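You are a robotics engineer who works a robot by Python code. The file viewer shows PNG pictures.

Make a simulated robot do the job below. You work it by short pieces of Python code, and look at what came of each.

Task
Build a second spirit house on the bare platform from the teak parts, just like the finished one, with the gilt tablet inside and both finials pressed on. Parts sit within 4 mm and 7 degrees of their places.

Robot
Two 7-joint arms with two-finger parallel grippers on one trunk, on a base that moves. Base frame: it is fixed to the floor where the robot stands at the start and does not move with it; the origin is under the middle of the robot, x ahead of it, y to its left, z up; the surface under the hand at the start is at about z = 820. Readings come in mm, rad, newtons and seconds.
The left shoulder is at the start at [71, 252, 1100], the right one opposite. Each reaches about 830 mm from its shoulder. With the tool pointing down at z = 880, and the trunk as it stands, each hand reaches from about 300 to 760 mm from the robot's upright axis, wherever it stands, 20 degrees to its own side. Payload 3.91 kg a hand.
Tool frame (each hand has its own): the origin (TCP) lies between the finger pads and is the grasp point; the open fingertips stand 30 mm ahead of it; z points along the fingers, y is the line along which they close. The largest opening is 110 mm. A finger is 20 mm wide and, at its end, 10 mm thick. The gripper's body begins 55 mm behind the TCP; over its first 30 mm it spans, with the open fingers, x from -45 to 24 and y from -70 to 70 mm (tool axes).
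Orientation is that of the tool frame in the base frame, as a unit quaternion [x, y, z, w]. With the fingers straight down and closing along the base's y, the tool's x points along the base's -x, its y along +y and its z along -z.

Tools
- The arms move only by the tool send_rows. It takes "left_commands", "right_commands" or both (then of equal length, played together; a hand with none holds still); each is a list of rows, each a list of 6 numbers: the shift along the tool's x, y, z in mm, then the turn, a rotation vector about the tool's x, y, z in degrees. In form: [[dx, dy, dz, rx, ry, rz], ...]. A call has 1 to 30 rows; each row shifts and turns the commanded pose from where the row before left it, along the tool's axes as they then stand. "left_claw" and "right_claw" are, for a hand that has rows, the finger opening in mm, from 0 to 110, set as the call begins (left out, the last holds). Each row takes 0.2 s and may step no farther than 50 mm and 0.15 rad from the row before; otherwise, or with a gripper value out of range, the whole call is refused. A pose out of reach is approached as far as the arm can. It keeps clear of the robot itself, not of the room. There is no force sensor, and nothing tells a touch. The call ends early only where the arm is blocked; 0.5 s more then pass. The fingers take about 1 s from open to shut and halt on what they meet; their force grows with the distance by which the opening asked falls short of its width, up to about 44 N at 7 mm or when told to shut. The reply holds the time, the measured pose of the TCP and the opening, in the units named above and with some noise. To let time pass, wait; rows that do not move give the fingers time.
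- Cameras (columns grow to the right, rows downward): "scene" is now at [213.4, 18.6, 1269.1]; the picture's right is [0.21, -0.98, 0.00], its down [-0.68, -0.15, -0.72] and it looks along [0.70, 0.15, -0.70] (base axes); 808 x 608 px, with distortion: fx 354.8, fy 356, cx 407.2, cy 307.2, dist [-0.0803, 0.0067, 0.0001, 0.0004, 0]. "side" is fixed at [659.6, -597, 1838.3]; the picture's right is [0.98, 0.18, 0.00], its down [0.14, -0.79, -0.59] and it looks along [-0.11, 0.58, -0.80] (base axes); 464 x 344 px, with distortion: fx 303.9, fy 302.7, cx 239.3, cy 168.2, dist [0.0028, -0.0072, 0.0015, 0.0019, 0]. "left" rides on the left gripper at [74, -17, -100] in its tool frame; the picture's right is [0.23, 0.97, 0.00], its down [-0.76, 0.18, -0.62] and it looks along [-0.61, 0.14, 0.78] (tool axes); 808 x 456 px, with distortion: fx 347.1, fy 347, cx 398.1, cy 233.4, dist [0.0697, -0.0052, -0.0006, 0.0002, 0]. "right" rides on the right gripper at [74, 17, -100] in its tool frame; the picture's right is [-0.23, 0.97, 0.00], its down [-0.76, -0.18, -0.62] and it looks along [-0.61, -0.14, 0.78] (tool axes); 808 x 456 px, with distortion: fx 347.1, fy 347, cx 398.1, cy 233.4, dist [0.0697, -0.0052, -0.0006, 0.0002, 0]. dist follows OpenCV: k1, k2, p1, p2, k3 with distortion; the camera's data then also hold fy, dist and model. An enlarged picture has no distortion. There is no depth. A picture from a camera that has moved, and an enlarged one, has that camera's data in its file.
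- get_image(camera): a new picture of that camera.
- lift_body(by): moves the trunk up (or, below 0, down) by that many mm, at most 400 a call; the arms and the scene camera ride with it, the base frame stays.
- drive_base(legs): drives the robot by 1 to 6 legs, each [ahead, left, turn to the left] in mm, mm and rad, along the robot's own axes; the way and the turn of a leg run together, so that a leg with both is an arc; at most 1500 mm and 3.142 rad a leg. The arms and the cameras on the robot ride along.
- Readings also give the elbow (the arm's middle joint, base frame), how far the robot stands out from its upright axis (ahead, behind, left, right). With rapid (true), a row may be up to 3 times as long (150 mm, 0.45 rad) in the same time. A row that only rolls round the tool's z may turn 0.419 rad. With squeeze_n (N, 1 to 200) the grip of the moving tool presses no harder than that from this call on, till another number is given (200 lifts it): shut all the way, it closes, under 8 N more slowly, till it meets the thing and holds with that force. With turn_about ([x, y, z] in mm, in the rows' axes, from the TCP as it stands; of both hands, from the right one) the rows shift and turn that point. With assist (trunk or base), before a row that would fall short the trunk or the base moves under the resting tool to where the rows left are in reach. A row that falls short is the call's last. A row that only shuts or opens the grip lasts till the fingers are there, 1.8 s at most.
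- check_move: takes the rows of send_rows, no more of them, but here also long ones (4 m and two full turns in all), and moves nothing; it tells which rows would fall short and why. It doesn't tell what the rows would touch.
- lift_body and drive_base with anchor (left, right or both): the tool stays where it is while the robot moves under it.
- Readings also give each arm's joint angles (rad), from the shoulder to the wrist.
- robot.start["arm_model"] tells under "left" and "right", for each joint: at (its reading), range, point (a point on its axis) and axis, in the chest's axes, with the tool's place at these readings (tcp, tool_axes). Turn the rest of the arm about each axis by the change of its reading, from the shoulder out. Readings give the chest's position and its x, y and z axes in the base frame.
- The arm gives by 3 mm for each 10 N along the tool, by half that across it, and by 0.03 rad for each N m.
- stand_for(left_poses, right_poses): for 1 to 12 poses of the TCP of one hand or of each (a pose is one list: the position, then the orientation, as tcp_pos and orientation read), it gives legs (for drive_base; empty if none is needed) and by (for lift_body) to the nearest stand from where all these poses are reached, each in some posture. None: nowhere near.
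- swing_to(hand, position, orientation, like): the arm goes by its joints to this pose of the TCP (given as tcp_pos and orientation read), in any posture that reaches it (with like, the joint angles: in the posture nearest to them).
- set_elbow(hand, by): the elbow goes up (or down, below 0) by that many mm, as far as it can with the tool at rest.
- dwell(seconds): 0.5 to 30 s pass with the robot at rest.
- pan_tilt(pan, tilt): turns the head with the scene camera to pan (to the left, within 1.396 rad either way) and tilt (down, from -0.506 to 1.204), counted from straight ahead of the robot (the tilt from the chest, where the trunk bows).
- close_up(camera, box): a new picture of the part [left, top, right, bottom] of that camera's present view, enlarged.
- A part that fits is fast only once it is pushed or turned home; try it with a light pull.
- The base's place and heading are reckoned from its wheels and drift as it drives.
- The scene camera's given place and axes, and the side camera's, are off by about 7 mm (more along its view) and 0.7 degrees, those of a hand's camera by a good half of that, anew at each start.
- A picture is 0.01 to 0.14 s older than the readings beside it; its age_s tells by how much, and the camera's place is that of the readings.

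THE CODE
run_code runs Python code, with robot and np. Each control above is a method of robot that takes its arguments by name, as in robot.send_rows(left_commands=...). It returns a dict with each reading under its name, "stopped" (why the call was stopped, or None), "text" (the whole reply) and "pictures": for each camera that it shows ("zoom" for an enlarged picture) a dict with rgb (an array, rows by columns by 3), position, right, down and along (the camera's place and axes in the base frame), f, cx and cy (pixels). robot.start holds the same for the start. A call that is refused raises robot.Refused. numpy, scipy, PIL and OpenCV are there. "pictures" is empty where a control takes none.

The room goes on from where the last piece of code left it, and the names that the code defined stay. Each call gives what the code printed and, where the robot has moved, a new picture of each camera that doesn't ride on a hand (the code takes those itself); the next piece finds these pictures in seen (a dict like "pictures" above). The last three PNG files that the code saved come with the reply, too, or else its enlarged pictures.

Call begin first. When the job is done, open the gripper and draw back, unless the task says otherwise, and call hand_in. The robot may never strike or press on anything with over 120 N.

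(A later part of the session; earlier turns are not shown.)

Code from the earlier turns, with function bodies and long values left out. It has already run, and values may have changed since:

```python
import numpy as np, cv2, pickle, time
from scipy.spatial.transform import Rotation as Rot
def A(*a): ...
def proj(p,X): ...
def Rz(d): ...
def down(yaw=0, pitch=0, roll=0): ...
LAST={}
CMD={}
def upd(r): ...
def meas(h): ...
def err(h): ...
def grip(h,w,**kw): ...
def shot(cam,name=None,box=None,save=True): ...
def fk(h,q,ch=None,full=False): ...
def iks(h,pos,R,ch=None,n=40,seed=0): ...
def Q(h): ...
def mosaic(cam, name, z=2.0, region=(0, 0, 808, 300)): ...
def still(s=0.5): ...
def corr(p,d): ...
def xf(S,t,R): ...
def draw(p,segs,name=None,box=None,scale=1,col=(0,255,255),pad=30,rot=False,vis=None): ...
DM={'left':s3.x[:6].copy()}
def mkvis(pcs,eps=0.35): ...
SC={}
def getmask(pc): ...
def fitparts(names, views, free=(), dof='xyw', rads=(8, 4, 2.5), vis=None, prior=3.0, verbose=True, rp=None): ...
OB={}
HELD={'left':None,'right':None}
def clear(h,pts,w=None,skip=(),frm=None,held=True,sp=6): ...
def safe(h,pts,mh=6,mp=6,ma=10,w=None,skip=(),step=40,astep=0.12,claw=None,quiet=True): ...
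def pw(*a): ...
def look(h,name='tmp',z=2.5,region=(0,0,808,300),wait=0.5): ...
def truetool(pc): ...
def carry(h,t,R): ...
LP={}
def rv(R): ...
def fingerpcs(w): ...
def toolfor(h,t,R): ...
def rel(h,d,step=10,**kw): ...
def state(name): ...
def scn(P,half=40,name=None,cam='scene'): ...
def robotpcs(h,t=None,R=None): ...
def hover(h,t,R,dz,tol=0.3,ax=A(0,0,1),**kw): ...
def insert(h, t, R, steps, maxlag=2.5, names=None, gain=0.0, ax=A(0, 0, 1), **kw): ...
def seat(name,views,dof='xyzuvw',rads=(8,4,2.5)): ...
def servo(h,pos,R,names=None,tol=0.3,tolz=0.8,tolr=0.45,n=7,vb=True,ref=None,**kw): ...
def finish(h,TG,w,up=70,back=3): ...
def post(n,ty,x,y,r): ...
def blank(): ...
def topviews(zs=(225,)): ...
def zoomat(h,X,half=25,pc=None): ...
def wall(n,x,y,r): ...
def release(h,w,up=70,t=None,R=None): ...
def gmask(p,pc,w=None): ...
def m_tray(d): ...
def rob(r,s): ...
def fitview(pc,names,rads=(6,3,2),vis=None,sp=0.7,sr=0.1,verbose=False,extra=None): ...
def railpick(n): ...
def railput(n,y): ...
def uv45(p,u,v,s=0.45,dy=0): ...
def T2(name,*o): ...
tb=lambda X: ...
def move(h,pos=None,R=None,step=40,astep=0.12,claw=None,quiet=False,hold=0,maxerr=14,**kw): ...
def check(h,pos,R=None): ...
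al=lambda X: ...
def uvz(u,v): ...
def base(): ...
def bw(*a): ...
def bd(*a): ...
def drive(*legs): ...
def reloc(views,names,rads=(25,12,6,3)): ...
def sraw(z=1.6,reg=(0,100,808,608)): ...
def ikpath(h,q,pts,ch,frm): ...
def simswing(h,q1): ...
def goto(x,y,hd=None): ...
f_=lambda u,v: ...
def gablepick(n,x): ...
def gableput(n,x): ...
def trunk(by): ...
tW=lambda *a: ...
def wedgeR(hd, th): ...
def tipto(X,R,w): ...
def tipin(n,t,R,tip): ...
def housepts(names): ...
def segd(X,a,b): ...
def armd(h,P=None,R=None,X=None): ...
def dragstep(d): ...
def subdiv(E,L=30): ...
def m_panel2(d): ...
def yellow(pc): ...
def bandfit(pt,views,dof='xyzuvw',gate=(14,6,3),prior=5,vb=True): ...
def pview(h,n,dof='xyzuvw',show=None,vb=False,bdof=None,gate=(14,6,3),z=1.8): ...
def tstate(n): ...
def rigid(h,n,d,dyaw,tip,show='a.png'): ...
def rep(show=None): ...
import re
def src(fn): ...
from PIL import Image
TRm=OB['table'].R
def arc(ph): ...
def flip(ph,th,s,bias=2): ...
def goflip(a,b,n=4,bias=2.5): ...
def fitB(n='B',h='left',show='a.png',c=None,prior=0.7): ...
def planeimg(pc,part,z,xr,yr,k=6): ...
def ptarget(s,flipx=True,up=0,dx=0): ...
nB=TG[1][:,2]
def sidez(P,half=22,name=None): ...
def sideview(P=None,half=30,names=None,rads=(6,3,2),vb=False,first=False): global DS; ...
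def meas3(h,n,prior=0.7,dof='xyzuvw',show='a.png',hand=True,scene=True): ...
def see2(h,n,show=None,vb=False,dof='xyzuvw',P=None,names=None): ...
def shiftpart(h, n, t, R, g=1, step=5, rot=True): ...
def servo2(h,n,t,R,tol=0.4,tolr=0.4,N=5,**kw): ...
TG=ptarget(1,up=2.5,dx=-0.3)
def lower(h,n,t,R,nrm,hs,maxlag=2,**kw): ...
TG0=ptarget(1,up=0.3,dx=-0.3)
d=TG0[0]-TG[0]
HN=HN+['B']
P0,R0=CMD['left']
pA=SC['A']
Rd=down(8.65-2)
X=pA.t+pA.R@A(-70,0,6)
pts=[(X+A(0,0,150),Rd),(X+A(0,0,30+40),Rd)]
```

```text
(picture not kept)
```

```python
import ast,glob,types,dis
R0=np.diag([-1.,1,-1])
used=set()
for k,v in list(globals().items()):
    if isinstance(v,types.FunctionType):
        def walk(c):
            for i in dis.get_instructions(c):
                if i.opname=='LOAD_GLOBAL': used.add(i.argval)
            for x in c.co_consts:
                if isinstance(x,types.CodeType): walk(x)
        walk(v.__code__)
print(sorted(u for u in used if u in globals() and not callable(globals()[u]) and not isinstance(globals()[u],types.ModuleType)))
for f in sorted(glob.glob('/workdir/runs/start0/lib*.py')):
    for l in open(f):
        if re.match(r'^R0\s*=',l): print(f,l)
print(down(0))
```

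```text
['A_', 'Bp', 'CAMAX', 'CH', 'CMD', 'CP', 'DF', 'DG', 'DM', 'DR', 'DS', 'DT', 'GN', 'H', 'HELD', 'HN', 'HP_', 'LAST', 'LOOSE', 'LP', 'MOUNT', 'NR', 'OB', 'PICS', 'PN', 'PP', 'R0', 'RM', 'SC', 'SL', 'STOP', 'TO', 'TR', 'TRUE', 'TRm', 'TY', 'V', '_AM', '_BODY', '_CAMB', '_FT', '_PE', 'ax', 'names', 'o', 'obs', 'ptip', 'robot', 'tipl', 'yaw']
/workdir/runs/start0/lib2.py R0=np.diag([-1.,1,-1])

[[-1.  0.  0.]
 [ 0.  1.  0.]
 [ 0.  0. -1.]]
at 908 s; pictures: none, as the robot has not moved
```

```python
for k,v in list(globals().items()):
    if isinstance(v,types.FunctionType):
        used=set(); walk(v.__code__); c=used&{'o','ax','names','yaw','obs','H','V'}
        if c: print(k,c)
Rd=down(8.65-2); X=pA.t+pA.R@A(-70,0,6)
pts=[(X+A(0,0,170),Rd),(X+A(0,0,30+45),Rd)]
print(safe('right',pts,claw=0)); print(Q('right'),err('right'))
t,R,pc,q=pview('right','A',show='a.png',vb=True); print(tstate('A'),tipin('A',t,R,A(0,0,30)),q)
```

```text
res {'obs', 'names'}
loc {'o', 'yaw'}
he {'V'}
tryview {'H'}
arc {'ax'}
flip {'ax'}
goflip {'ax'}
{'hand': (40, None), 'held': (99, None), 'arm': (42, None)}
[-0.93  2.35  0.75  1.05  2.09 -1.13  0.07] (array([ 0.62,  2.  , -1.15]), array([0.09, 0.35, 0.23]))
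band n 4005 rms 0.79
['A'] n 309 med 0.27 in 0.86 {} sd [0.03 0.03 0.12 0.13 0.1  0.03]
(array([  154.48, -1195.45,     6.7 ]), array([ 0.33,  0.47, -2.13])) [-68.81   4.05  49.13] 0.86084142394822
at 911 s; pictures: scene, side, a.png
```

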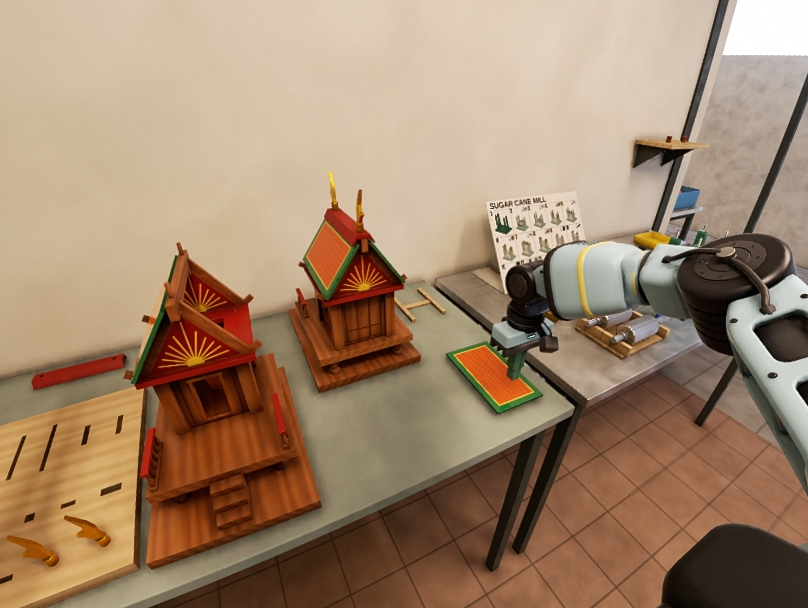

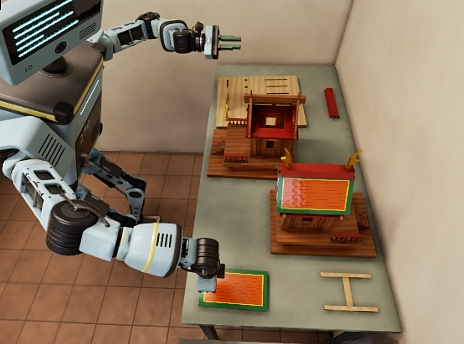

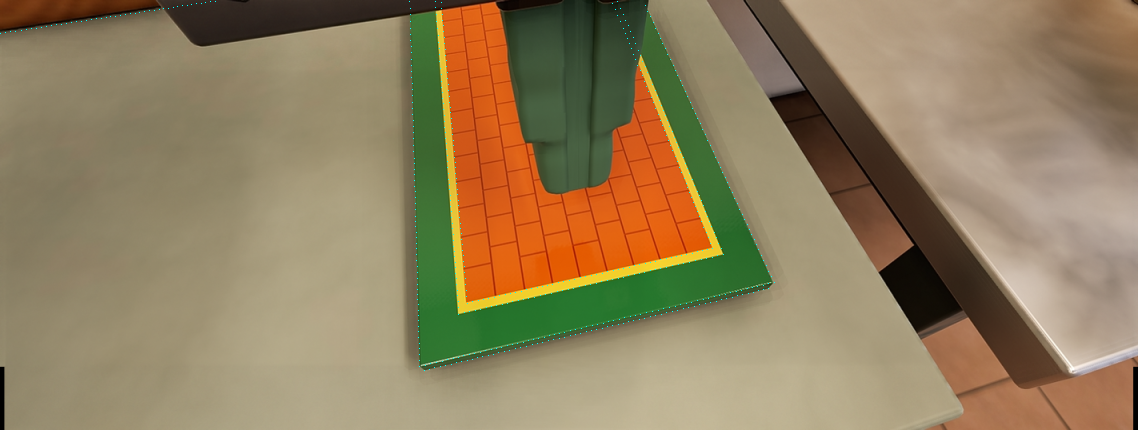

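```python
tipc=A(0,0,30)
e=tipin('A',t,R,tipc); rel('right',pA.R@(A(-62,0,12)-e),step=12)
t,R,pc,q=pview('right','A'); e=tipin('A',t,R,tipc); print(e,tstate('A'))
rel('right',pA.R@(A(e[0],0,6-2.2)-e),step=2.5); t,R,pc,q=pview('right','A'); print(tipin('A',t,R,tipc),tstate('A'),err('right'))
rigid('right','A',TRm@A(-30,0,0),1.0,tipc)
```

```text
[-63.01  -1.37  11.83] (array([  154.77, -1194.77,     6.97]), array([-0.24,  0.13, -2.08]))
[-63.31  -1.51   5.51] (array([  155.53, -1194.82,     7.14]), array([-0.28, -0.03, -2.12])) (array([0.51, 0.21, 0.48]), array([-0.01,  0.23,  0.12]))
tip [-63.32  -1.5    5.53] A [  126.27 -1194.35     7.44] [-0.23  0.1  -1.28] [ 1.11 -0.64  0.58] 0.83 (473, 617)
at 916 s; pictures: scene, side, a.png
```

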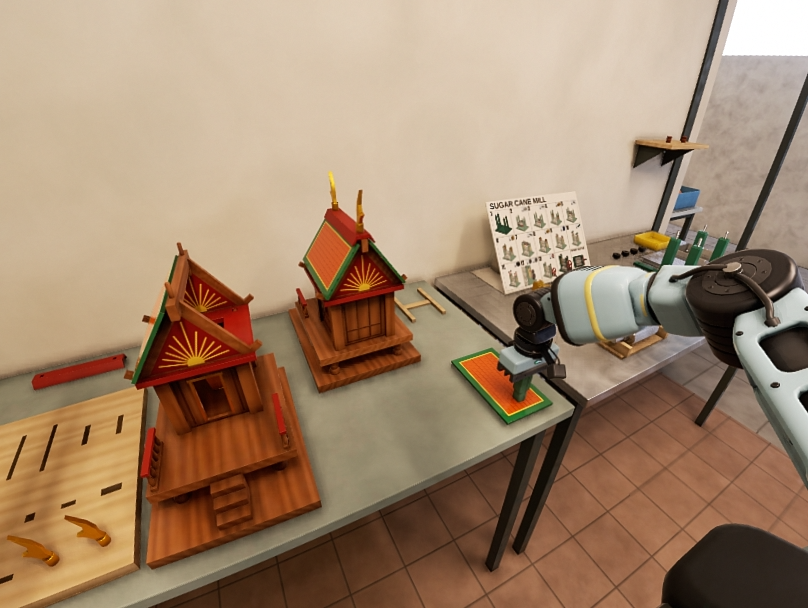

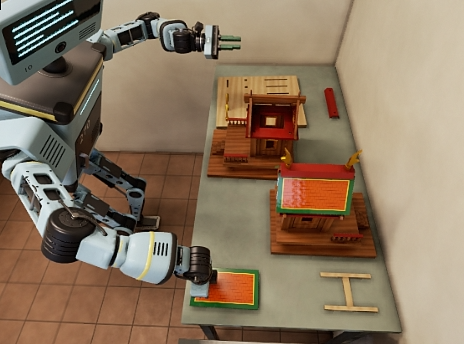

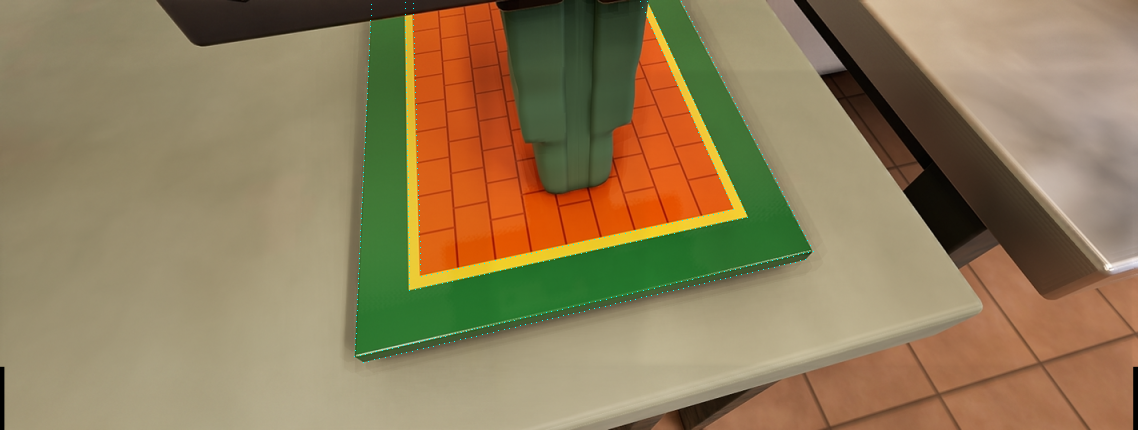

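```python
pc=LP['right']
class _F: pass
ft=_F(); ft.t=OB['table'].t.copy(); ft.R=TRm; ft.t[2]=(pA.t-pA.R@A(0,0,8))[2]
im=planeimg(pc,ft,0,(-30,60),(-1320,-1120),k=5); Image.fromarray((im*0.7).astype(np.uint8)).rotate(90,expand=True).save('a.png')
```

```text
at 916 s; pictures: a.png
```

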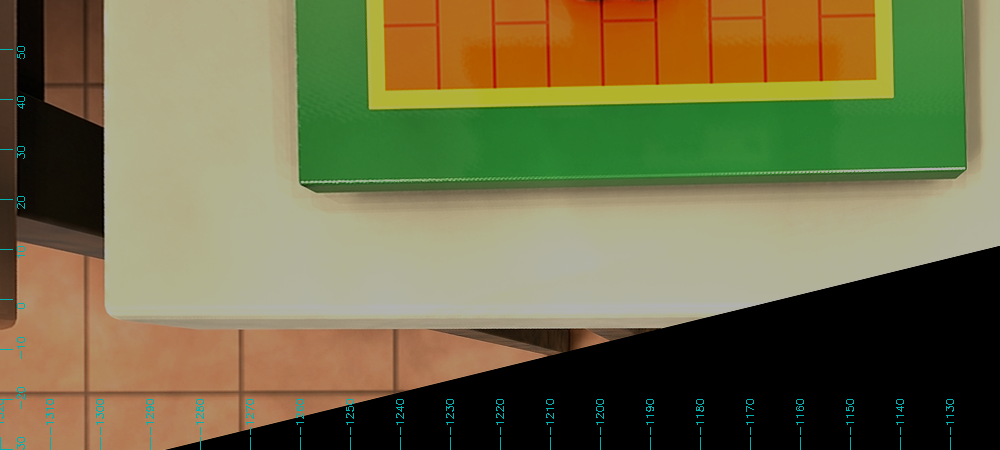

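```python
rigid('right','A',TRm@A(-28,0,0),0.7,tipc)
rem=tstate('A')[0][0]-105+27.5; print(rem); rigid('right','A',TRm@A(-rem,0,0),0.3,tipc)
rel('right',(0,0,8),step=3); rel('right',(0,0,40),step=12); t,R,pc,q=pview('right','A',show='a.png'); print(tstate('A'),q)
```

```text
tip [-63.43  -1.45   5.5 ] A [   99.17 -1194.25     7.55] [-0.28 -0.1  -1.19] [ 1.83 -0.08  0.18] 0.8 (482, 640)
21.66973940490564
tip [-63.51  -1.39   5.53] A [   76.08 -1192.74     7.34] [-0.3  -0.03 -0.93] [0.48 0.89 0.68] 0.8 (489, 653)
(array([   75.35, -1192.83,     5.72]), array([ 0.15,  0.57, -0.95])) 0.7965116279069767
at 922 s; pictures: scene, side, a.png
```

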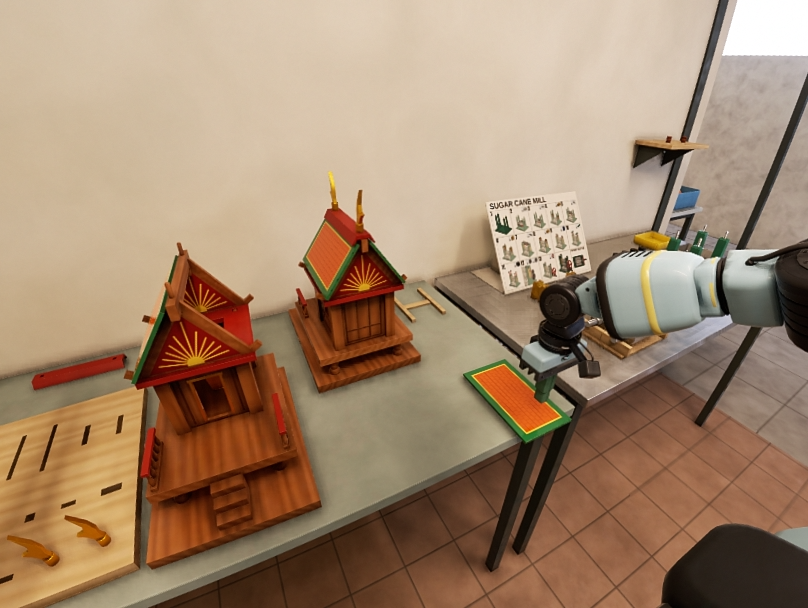

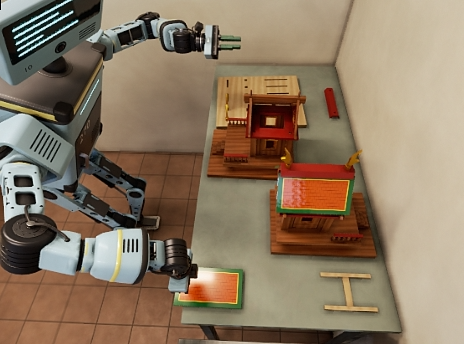

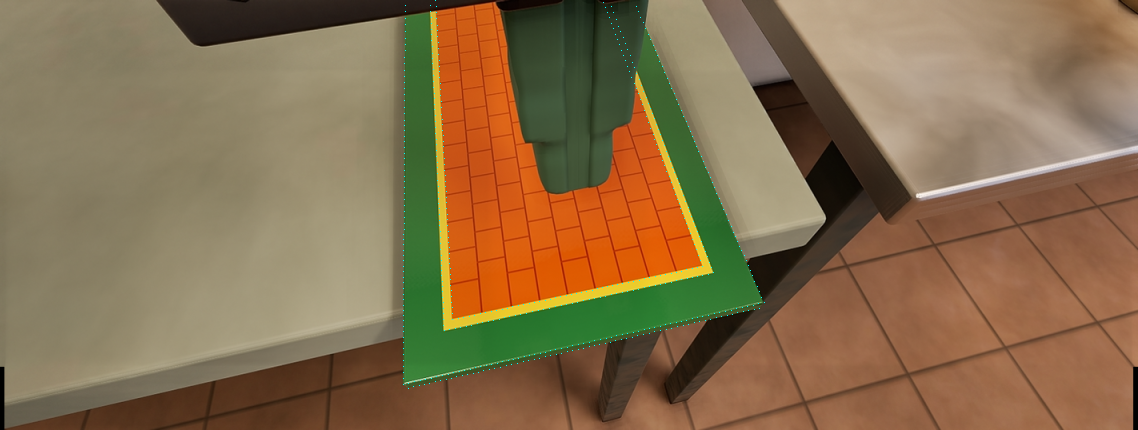

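```python
pA.t=tW(75.8,-1192.8,7.2); pA.R=TRm@Rz(-0.93)
RgA=pA.R@np.c_[A(0,1,0),A(0,0,1),A(1,0,0)]; PgA=pA.t+pA.R@A(-118.5,0,3); za=RgA[:,2]
Rmid=Rot.from_rotvec(Rot.from_matrix(RgA@CMD['right'][1].T).as_rotvec()*0.5).as_matrix()@CMD['right'][1]
pts=[(PgA-za*10+A(0,0,110),Rmid),(PgA-za*55+A(0,0,50),RgA),(PgA-za*50,RgA),(PgA,RgA)]
q=Q('right'); fr=CMD['right']; print(q)
for a_ in pts:
    q=ikpath('right',q,[a_],None,fr); fr=a_
    if q is None: print('none'); break
    print(q,tb(fk('right',q,None,True)[2][3]))
print(clear('right',pts[:-1],w=26)); print(check('right',pts))
for m,q,e in iks('right',PgA,RgA,n=30)[:6]: print(round(m,2),q,tb(e))
blank()
```

```text
[-0.73  2.12  0.63  1.45  1.91 -1.07  0.21]
[-0.49  1.3   0.69  1.93  1.7  -0.65  0.6 ] [ -484.38 -1273.16   294.08]
[-0.13  0.33  0.53  1.95  1.98 -0.34  0.12] [ -571.96 -1067.85    74.67]
[-0.02  0.21  0.56  1.78  2.03 -0.49 -0.09] [ -545.43 -1030.41    51.01]
[ 0.1   0.27  0.48  1.69  1.98 -0.42 -0.05] [ -505.67 -1048.28    45.14]
{'hand': (32.3, 'A'), 'held': (99, None), 'arm': (42, None)}
every row is in reach
0.82 [ 0.22  1.23 -0.66  1.69  1.6   0.82  1.12] [ -444.01 -1255.03   224.83]
0.82 [-0.04  0.68  0.12  1.69  0.62  0.26  1.64] [ -522.76 -1158.69   111.31]
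0.82 [ 0.04  1.1  -0.36  1.69 -1.67 -0.67 -2.01] [ -472.88 -1239.65   197.12]
0.75 [-0.01  0.54  0.24  1.69 -0.1   0.22  2.25] [ -524.93 -1124.89    86.64]
0.36 [ 0.34 -0.04  0.83  1.69  1.53 -0.83  0.08] [-436.37 -956.44   22.85]
0.17 [ 0.66 -0.23  1.23  1.69  1.25 -1.22 -0.01] [-341.47 -900.72   40.83]
at 922 s; pictures: scene, side, a.png
```

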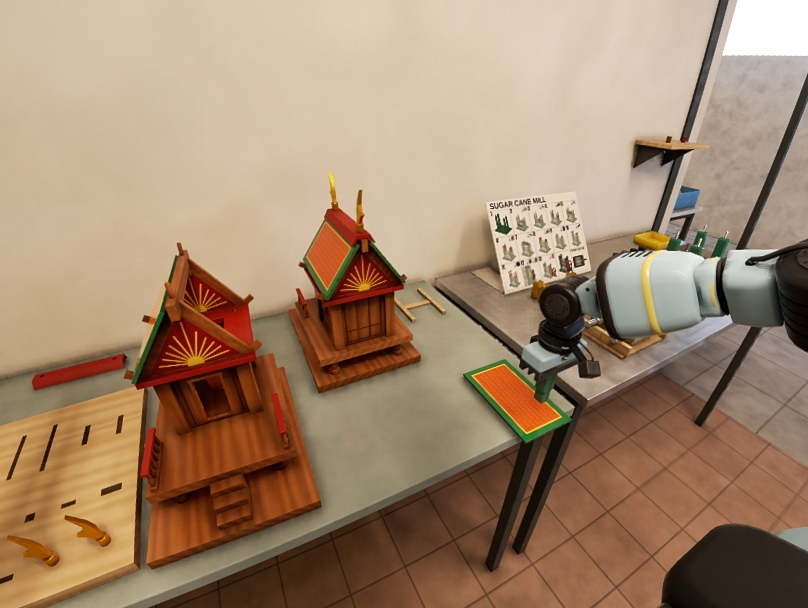

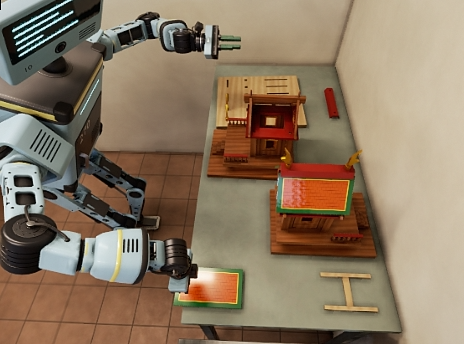

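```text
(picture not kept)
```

```python
print(safe('right',pts[:-1],claw=28,step=25,astep=0.1)); print(Q('right'),err('right'),tb(np.array(LAST['right_elbow'])))
def fitA(show='a.png',dof='xyz',prior=1.5,h='right',n='A'):
    pc=look(h,z=2.2,region=(150,0,650,330),wait=0.5); t,R=truetool(pc); LP[h]=pc; p=SC[n]
    fp=[xf(q,t,R) for q in fingerpcs(LAST[h+'_opening'])]; vis=mkvis(p.pieces()+fp)
    for rad in (9,5,2.5): s=fitparts([n],[pc],[],dof,(rad,),vis=vis,prior=prior,verbose=rad==2.5)
    Cn=p.t+p.R@A(-105,0,3); print('end centre in tool',(Cn-t)@R,tstate(n),'normal',p.R[:,2]@R,'x',p.R[:,0]@R)
    if show: draw(pc,p.edges(),show,vis=vis,rot=True,scale=0.9)
    return t,R
t,R=fitA()
```

```text
{'hand': (32.1, 'A'), 'held': (99, None), 'arm': (42, None)}
[-0.01  0.19  0.57  1.78  2.02 -0.51 -0.09] (array([-0.05,  1.65, -2.78]), array([ 0.12, -0.11,  0.13])) [ -548.53 -1027.98    49.92]
['A'] n 143 med 0.24 in 0.83 {} sd [0.2  0.06 0.03]
end centre in tool [-2.03  1.45 63.66] (array([   75.81, -1193.03,     6.4 ]), array([ 0.  ,  0.  , -0.89])) normal [-0.  1. -0.] x [-0.  0.  1.]
at 929 s; pictures: scene, side, a.png
```

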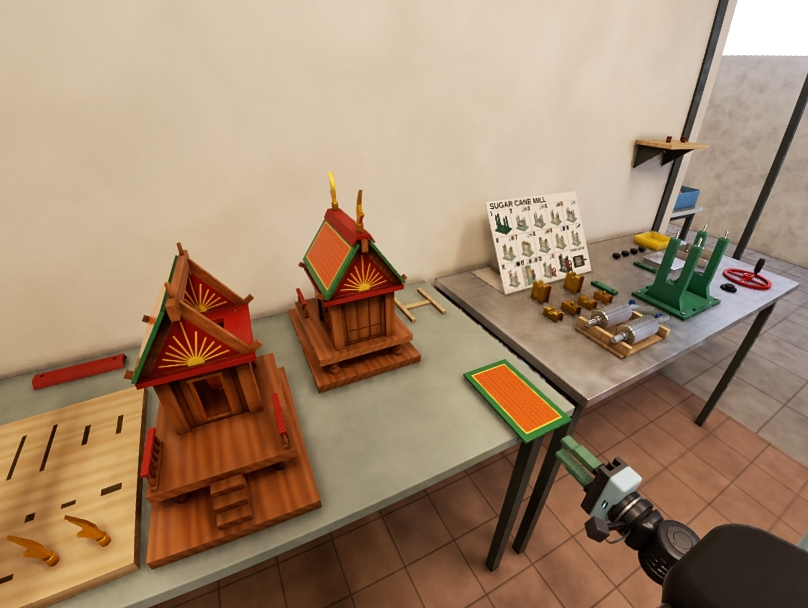

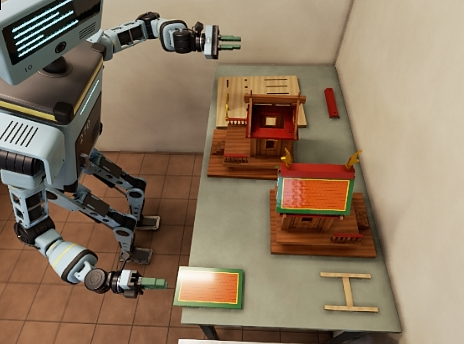

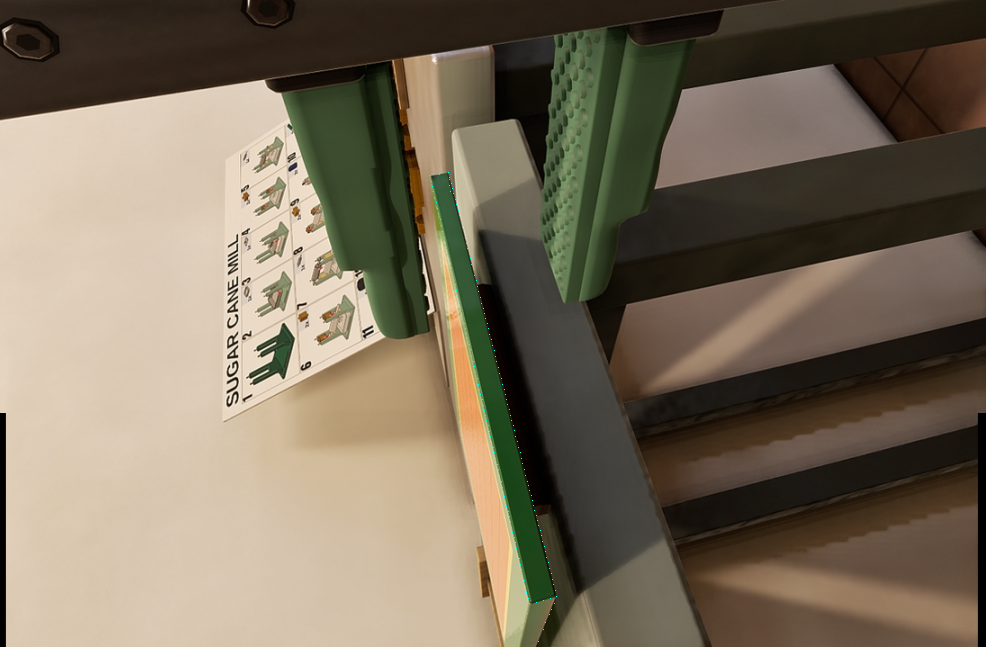

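```python
def endin(): return (pA.t+pA.R@A(-105,0,3)-t)@R
rel('right',R@(endin()-A(0,0,33)),step=8); t,R=fitA(show=None)
rel('right',R@(endin()-A(0,0,13.5)),step=5); t,R=fitA(show=None)
for k in range(2):
    e=endin()-A(0,0,13.5)
    if abs(e[1])>0.5 or abs(e[2])>0.8: rel('right',R@e*0.9,step=3); t,R=fitA()
z=scn(PgA,30,'b.png')
```

```text
['A'] n 456 med 0.45 in 0.75 {} sd [0.2  0.07 0.03]
end centre in tool [ 1.66 -1.48 35.56] (array([   76.92, -1193.71,     6.57]), array([ 0.  ,  0.  , -0.89])) normal [ 0.  1. -0.] x [-0.01  0.    1.  ]
['A'] n 481 med 0.42 in 0.81 {} sd [0.21 0.05 0.02]
end centre in tool [-0.85 -0.15 12.92] (array([   77.67, -1194.1 ,     6.68]), array([ 0.  ,  0.  , -0.89])) normal [ 0.  1. -0.] x [-0.  0.  1.]
at 932 s; pictures: scene, side, b.png
```

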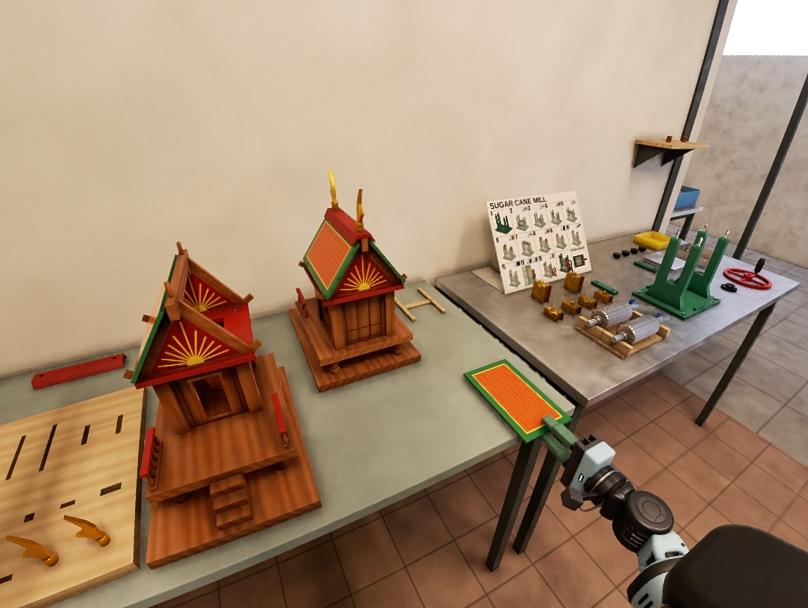

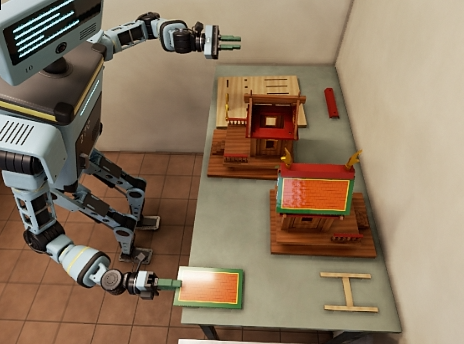

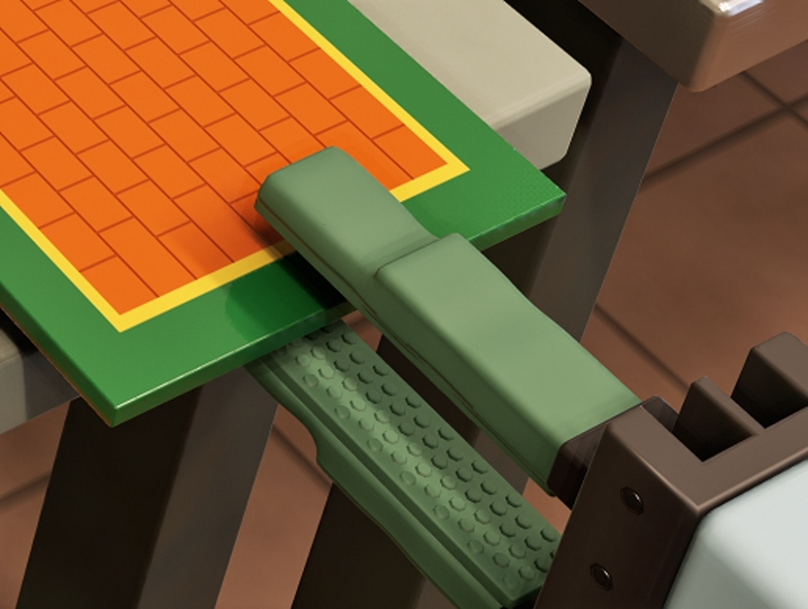

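```python
grip('right',13); grip('right',0,squeeze_n=200); t,R=fitA(show=None,prior=0.7)
HELD['right']=('A',R.T@(pA.t-t),R.T@pA.R); z=scn(PgA+za*20,20,'b.png')
rel('right',(0,0,10),step=3); rel('right',A(0,0,60),step=12); pc=look('right',z=1.2); t,R=truetool(pc); carry('right',t,R)
t,R=fitA(dof='xyzuvw',prior=0.5); print(LAST['right_opening'])
```

```text
right opening 13.2 err [-0.16 -0.04 -0.08] [ 0.   -0.    0.13] right joints allow a turn about the tool's z of: [3.665, -2.967]
right opening 4.8 err [-0.16 -0.04  0.22] [ 0.   -0.    0.13] right joints allow a turn about the tool's z of: [3.665, -2.967]
['A'] n 298 med 0.42 in 0.79 {} sd [0.28 0.03 0.03]
end centre in tool [-1.01 -0.67 13.87] (array([   78.61, -1194.36,     6.56]), array([ 0.  ,  0.  , -0.89])) normal [ 0.  1. -0.] x [-0.  0.  1.]
['A'] n 162 med 0.21 in 0.77 {} sd [0.32 0.16 0.11 0.06 0.07 0.09]
end centre in tool [-1.26 -0.75 14.55] (array([   78.89, -1194.68,    74.16]), array([ 0.35,  0.13, -1.01])) normal [-0.  1.  0.] x [-0. -0.  1.]
4.8
at 938 s; pictures: scene, side, b.png, a.png
```

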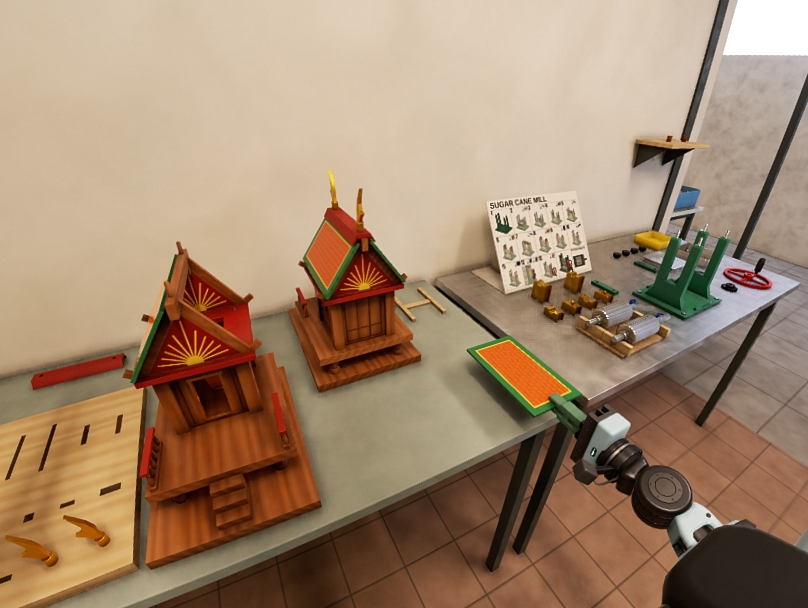

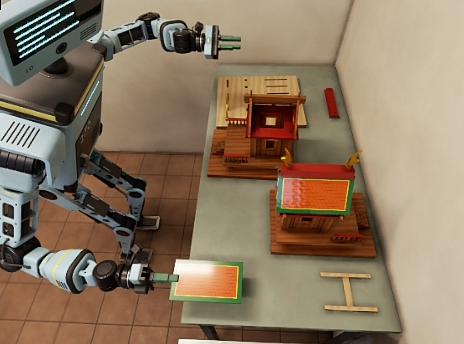

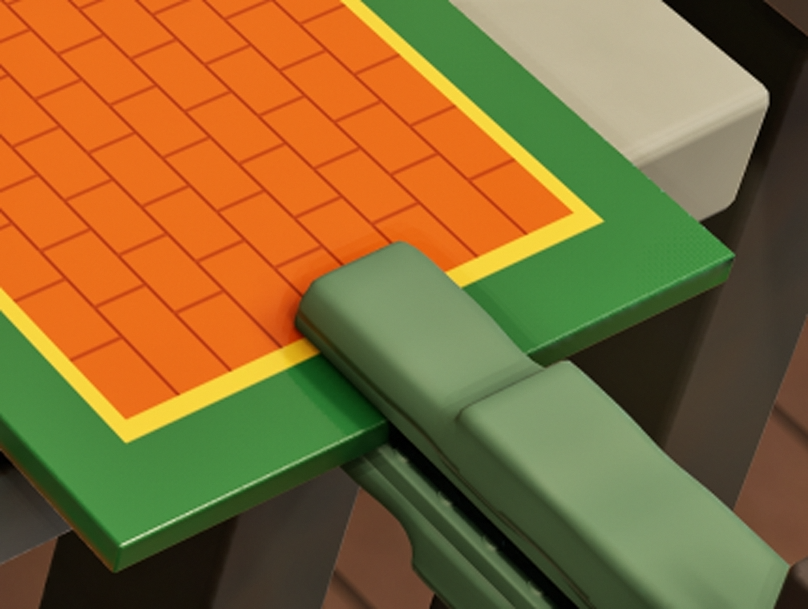

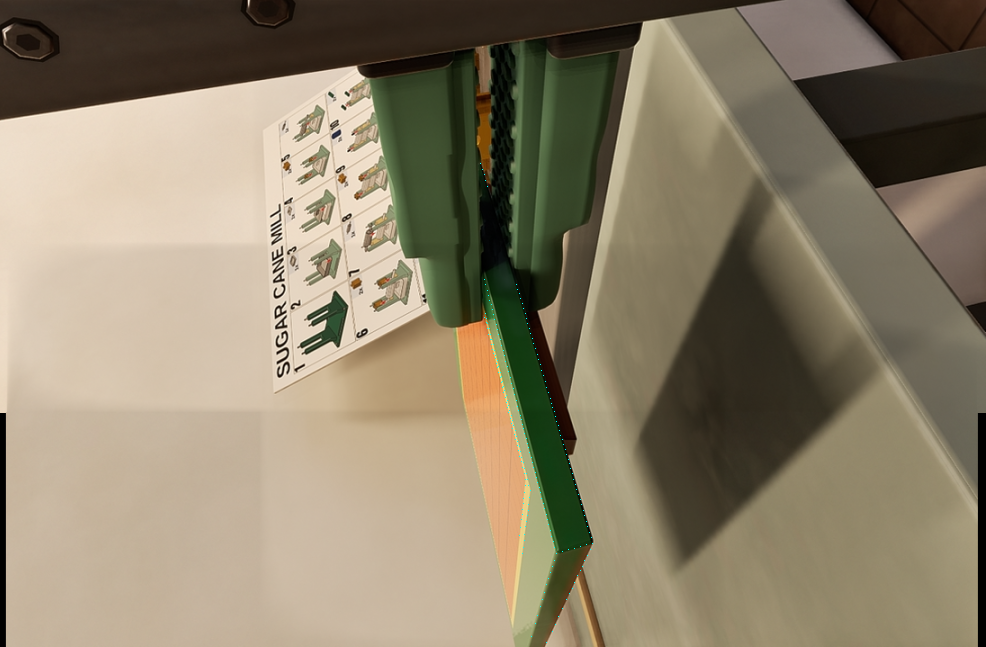

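```python
HELD['right']=('A',R.T@(pA.t-t),R.T@pA.R)
u,v=proj(corr(shot('scene'),DM['scene']),pA.t)[0]
ps=corr(mosaic('scene','stmp',6,(u-75,v-60,u+75,v+60)),DM['scene']); getmask(ps); vis=mkvis(pA.pieces()+robotpcs('right'))
sv=(pA.t.copy(),pA.R.copy())
for rad in(12,6,3): fitparts(['A'],[ps],[],'xyzuvw',(rad,),vis=vis,prior=2)
im=planeimg(ps,pA,6,(-115,-65),(-30,30),k=14); Image.fromarray((im*0.8).astype(np.uint8)).save('a.png'); print((ps['position']-pA.t)@pA.R, (pA.t+pA.R@A(-105,0,3)-t)@R)
pA.t,pA.R=sv
```

```text
['A'] n 596 med 0.52 in 0.59 {} sd [0.38 0.36 0.42 0.06 0.07 0.06]
['A'] n 598 med 0.22 in 0.73 {} sd [0.35 0.34 0.4  0.06 0.07 0.06]
['A'] n 598 med 0.14 in 0.97 {} sd [0.35 0.33 0.39 0.06 0.06 0.06]
[-387.11  449.55  476.75] [-1.18 -1.08 12.11]
at 938 s; pictures: a.png
```

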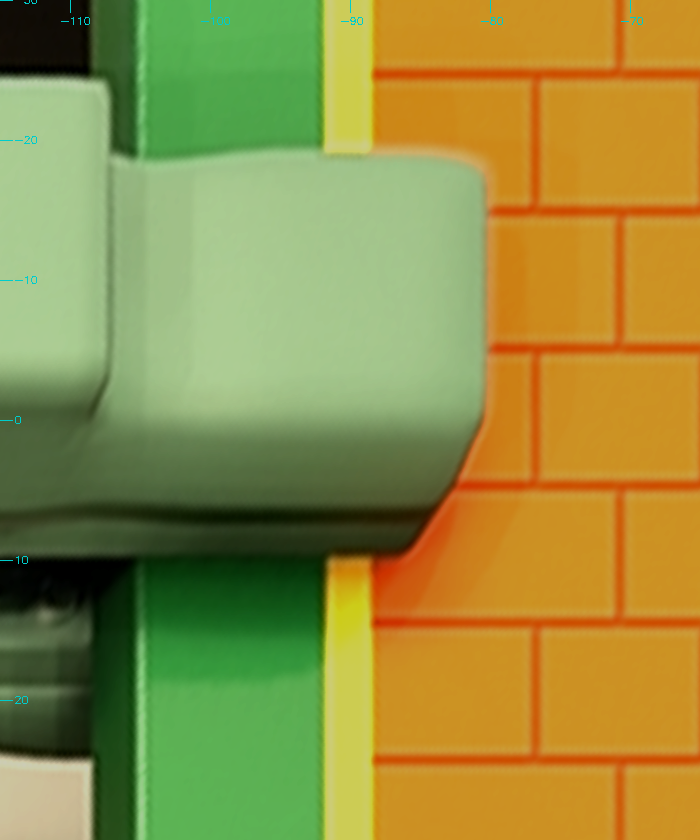

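```python
rel('right',(0,0,-60),step=12); rel('right',(0,0,-9.7),step=2.5); print(err('right')); grip('right',20); HELD['right']=None
rel('right',-za*3.0,step=2); print(err('right')); grip('right',13); grip('right',0,squeeze_n=200)
rel('right',(0,0,10),step=3); rel('right',A(0,0,60),step=12); pc=look('right',z=1.2); t,R=truetool(pc)
Rin=R.T@sv[1]; HELD['right']=('A',A(-1,0,14)-Rin@A(-105,0,3),Rin); carry('right',t,R)
ps=corr(mosaic('scene','stmp',6,(u-75,v-60,u+75,v+60)),DM['scene']); getmask(ps); vis=mkvis(pA.pieces()+robotpcs('right'))
for rad in(12,6,3): fitparts(['A'],[ps],[],'xyzuvw',(rad,),vis=vis,prior=2,verbose=rad==3)
im=planeimg(ps,pA,6,(-115,-65),(-30,30),k=14); Image.fromarray((im*0.8).astype(np.uint8)).save('a.png'); print((pA.t+pA.R@A(-105,0,3)-t)@R,rv(R.T@pA.R@Rin.T),LAST['right_opening'])
```

```text
(array([1.54, 1.36, 0.22]), array([ 0.25, -0.33,  0.02]))
right opening 19.9 err [1.34 1.46 0.22] [ 0.25 -0.33  0.02] right joints allow a turn about the tool's z of: [3.665, -2.967]
(array([ 0.71, -0.06, -0.98]), array([ 0.25, -0.33,  0.02]))
right opening 13.1 err [ 0.71 -0.16 -0.98] [ 0.25 -0.33  0.02] right joints allow a turn about the tool's z of: [3.665, -2.967]
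right opening 5.2 err [ 0.61 -0.16 -0.48] [ 0.25 -0.33  0.02] right joints allow a turn about the tool's z of: [3.665, -2.967]
['A'] n 188 med 0.10 in 0.90 {} sd [0.8  0.57 0.94 0.29 0.14 0.14]
[ 0.04 -0.94 14.79] [ 0.1  -0.03 -0.29] 5.2
at 946 s; pictures: scene, side, a.png
```

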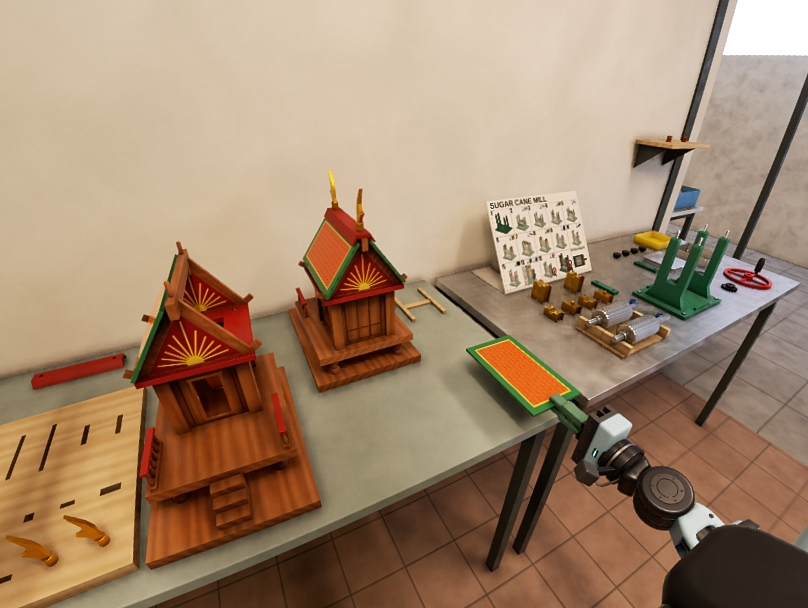

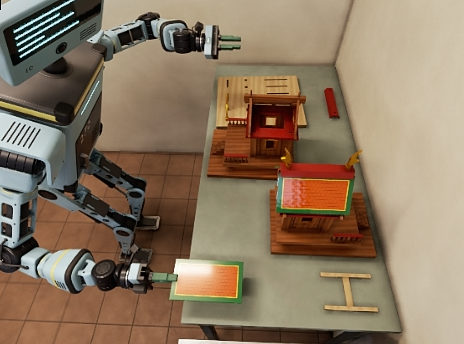

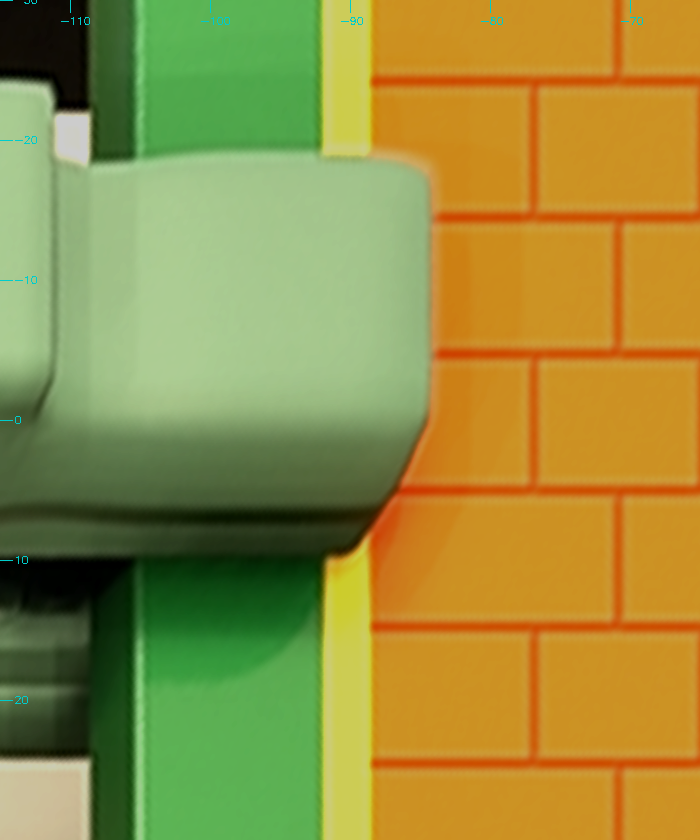

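```python
HELD['right']=('A',A(-0.3,0,14.7)-Rin@A(-105,0,3),Rin); carry('right',t,R)
TG=ptarget(-1,flipx=False,up=2.5,dx=0); nA=TG[1][:,2]; P,Rt=toolfor('right',*TG); print(P,Rt.round(2))
Pc,Rc=CMD['right']
pts=[(tW(-10,-1100,260),Rc),(pw(-190,-170,290),Rt),(P+nA*70,Rt),(P+nA*35,Rt),(P,Rt)]
q=Q('right'); fr=CMD['right']; print(q)
for a_ in pts:
    q=ikpath('right',q,[a_],None,fr); fr=a_
    if q is None: print('none'); break
    print(q,tb(fk('right',q,None,True)[2][3]))
print(clear('right',pts[:-1])); print(check('right',pts))
for m,q,e in iks('right',P,Rt,n=30)[:6]: print(round(m,2),q,tb(e))
blank()
```

```text
[ 510.65  169.3  1095.01] [[-0.07  0.09  0.99]
 [ 0.58 -0.81  0.11]
 [ 0.81  0.58  0.01]]
[-0.05  0.55  0.36  1.92  1.88 -0.12  0.33]
[-0.26  1.43  0.35  2.38  2.7   0.77  0.19] [ -442.94 -1280.63   309.93]
none
{'hand': (25.4, 'G2'), 'held': (-19.5, 'model'), 'arm': (42, None)}
right hand would fall short: row 21, 22, 23 (row 21: the arm would meet the robot's body; short by 32.0 mm and 0.0 rad; another posture of the arm reaches the last pose; with assist the robot looks for a place from which the rows are in reach)
0.55 [ 1.82  0.16 -1.63  1.59 -0.17 -1.45 -2.11] [-109.12 -978.25  302.88]
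0.28 [ 1.12 -0.13 -0.77  1.59  2.41  1.09  0.28] [-203.8  -891.63  123.84]
0.14 [ 1.13 -0.12 -0.77  1.59 -0.72 -1.09 -2.86] [-202.36 -893.25  124.9 ]
0.14 [ 2.44 -0.16 -2.43  1.59 -2.7   1.35  1.8 ] [-137.21 -881.32  483.76]
0.12 [ 1.11 -0.14 -0.75  1.59 -0.74 -1.07 -2.88] [-206.63 -887.75  121.99]
0.11 [ 2.46 -0.19 -2.45  1.59 -2.68  1.33  1.83] [-140.74 -874.88  488.29]
at 946 s; pictures: scene, side, a.png
```

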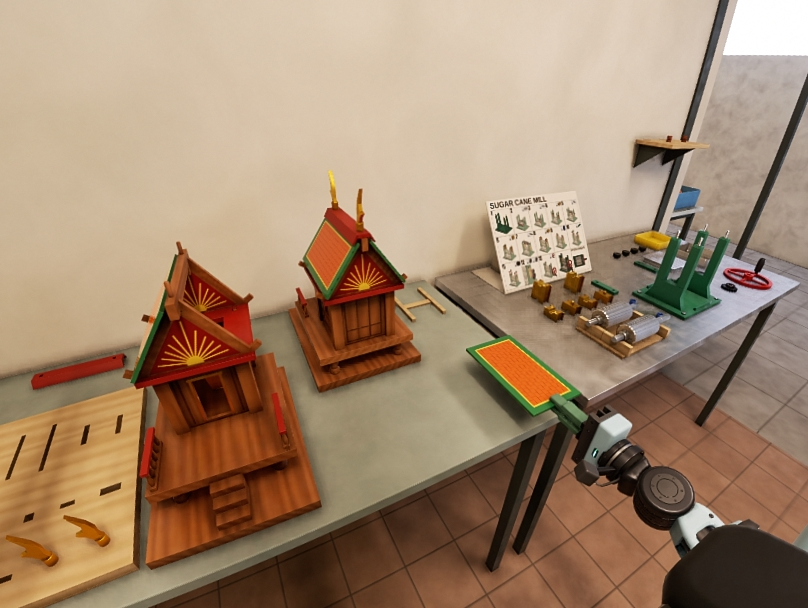

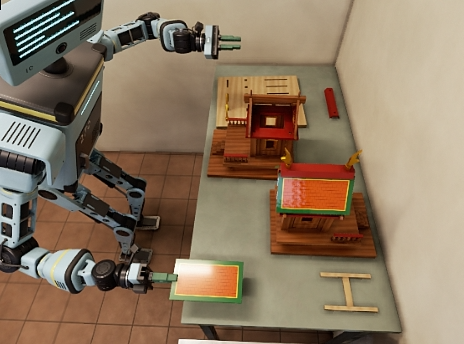

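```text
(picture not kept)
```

```python
def trypath(h,pts,ch=None,q=None,fr=None):
    q=Q(h) if q is None else q; fr=fr or CMD[h]; out=[]
    for a_ in pts:
        q=ikpath(h,q,[a_],ch,fr); fr=a_
        if q is None: out.append(None); break
        out.append((q.round(2).tolist(),tb(fk(h,q,ch,True)[2][3]).round().tolist()))
    return out
Ry_=lambda a: Rot.from_rotvec(TRm[:,1]*np.radians(a)).as_matrix()
for sg_ in(1,-1):
    Pa=tW(20,-1150,300); Ra_=Ry_(25)@Rc; Pb=tW(60,-1000,420)
    pts=[(tW(-10,-1180,200),Rc),(Pa,Ra_),(Pa,Ra_@Rz(sg_*100)),(Pb,Ry_(20)@Rc@Rz(sg_*200)),(tW(60,-820,400),Ry_(10)@Rc@Rz(sg_*280)),(pw(-170,-100,300),Rt),(P+nA*50,Rt),(P,Rt)]
    print(sg_,np.degrees(Rot.from_matrix(Rt@(Rc@Rz(sg_*305)).T).magnitude()))
    for o_ in trypath('right',pts): print('  ',o_)
    print(check('right',pts))
blank()
```

```text
1 109.58131328204351
   ([-0.32, 1.23, 0.38, 2.13, 2.37, 0.43, 0.39], [-489.0, -1266.0, 260.0])
   None
right hand would fall short: row 10, 11, 12, 13, 14, 15, 16, 17, 18, 19, 24, 25 (row 10: the arm would meet the robot's body; short by 10.0 mm and 0.087 rad; another posture of the arm reaches the last pose; with assist the robot looks for a place from which the rows are in reach)
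-1 0.8482283275550542
   ([-0.32, 1.23, 0.38, 2.13, 2.37, 0.43, 0.39], [-489.0, -1266.0, 260.0])
   None
every row is in reach
at 946 s; pictures: scene, side, a.png
```

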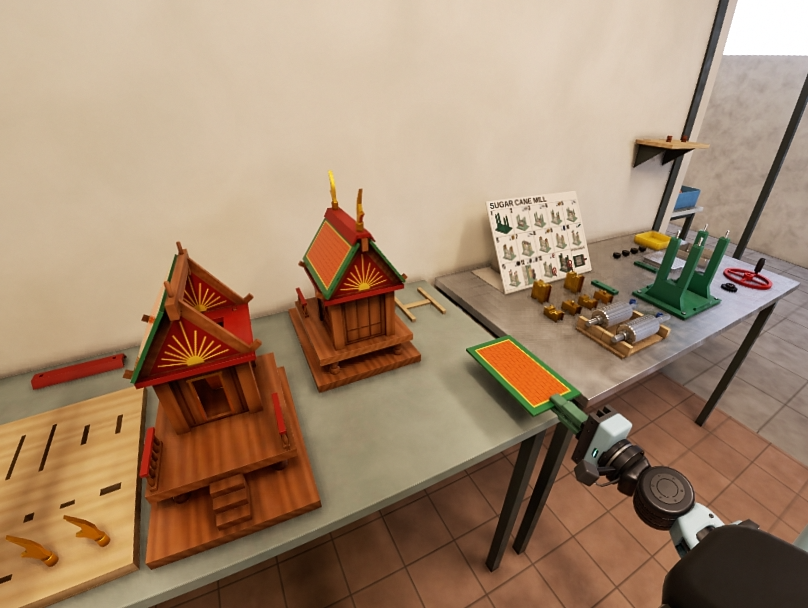

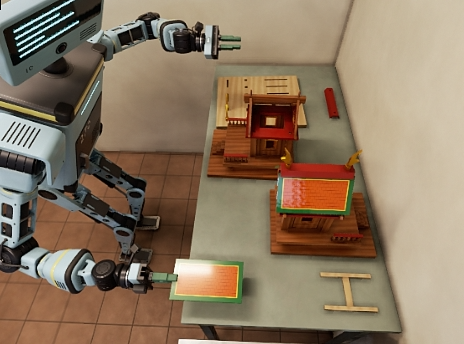

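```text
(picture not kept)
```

```python
pts=[(tW(-20,-1190,170),Ry_(18)@Rc),(tW(20,-1170,290),Ry_(45)@Rc),(tW(20,-1150,300),Ry_(45)@Rc@Rz(-100)),(tW(20,-1080,320),Ry_(45)@Rc@Rz(-190)),(tW(20,-880,350),Ry_(30)@Rc@Rz(-260)),(tW(40,-770,370),Ry_(10)@Rc@Rz(-300)),(pw(-170,-95,270),Rt),(P+nA*45,Rt)]
for o_ in trypath('right',pts+[(P,Rt)]): print('  ',o_)
print(check('right',pts+[(P,Rt)])); fr=CMD['right']
for a_ in pts: print(clear('right',[a_],frm=fr)); fr=a_
print(tb(meas('left')[0])); blank()
```

```text
None
every row is in reach
{'hand': (40, None), 'held': (40, None), 'arm': (42, None)}
{'hand': (40, None), 'held': (40, None), 'arm': (42, None)}
{'hand': (40, None), 'held': (40, None), 'arm': (42, None)}
{'hand': (40, None), 'held': (40, None), 'arm': (42, None)}
{'hand': (40, None), 'held': (21.6, 'model'), 'arm': (42, None)}
{'hand': (40, None), 'held': (15.4, 'model'), 'arm': (42, None)}
{'hand': (40, None), 'held': (40, None), 'arm': (42, None)}
{'hand': (29.4, 'G2'), 'held': (26.2, 'G1'), 'arm': (42, None)}
[ 123.41 -408.06  379.72]
at 946 s; pictures: scene, side, a.png
```

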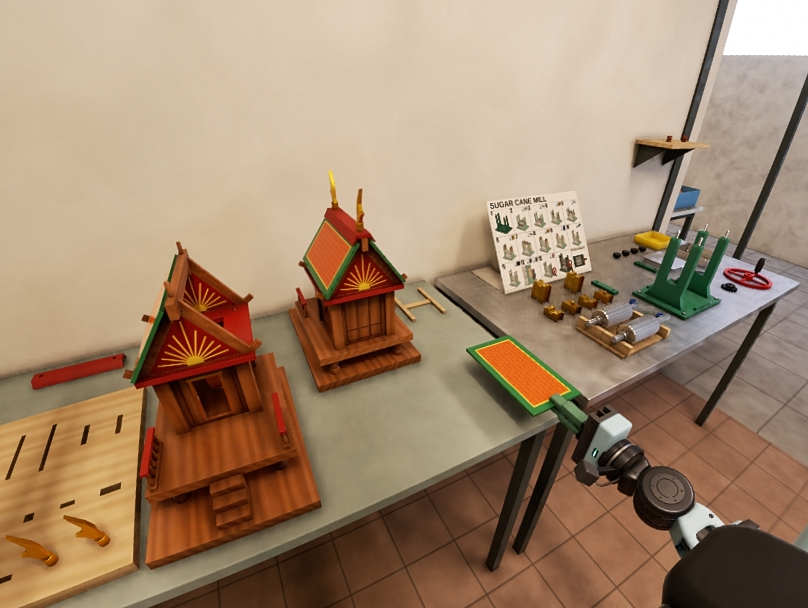

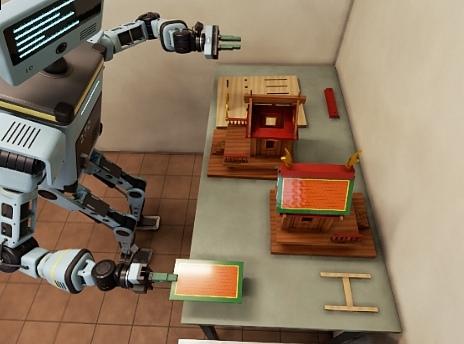

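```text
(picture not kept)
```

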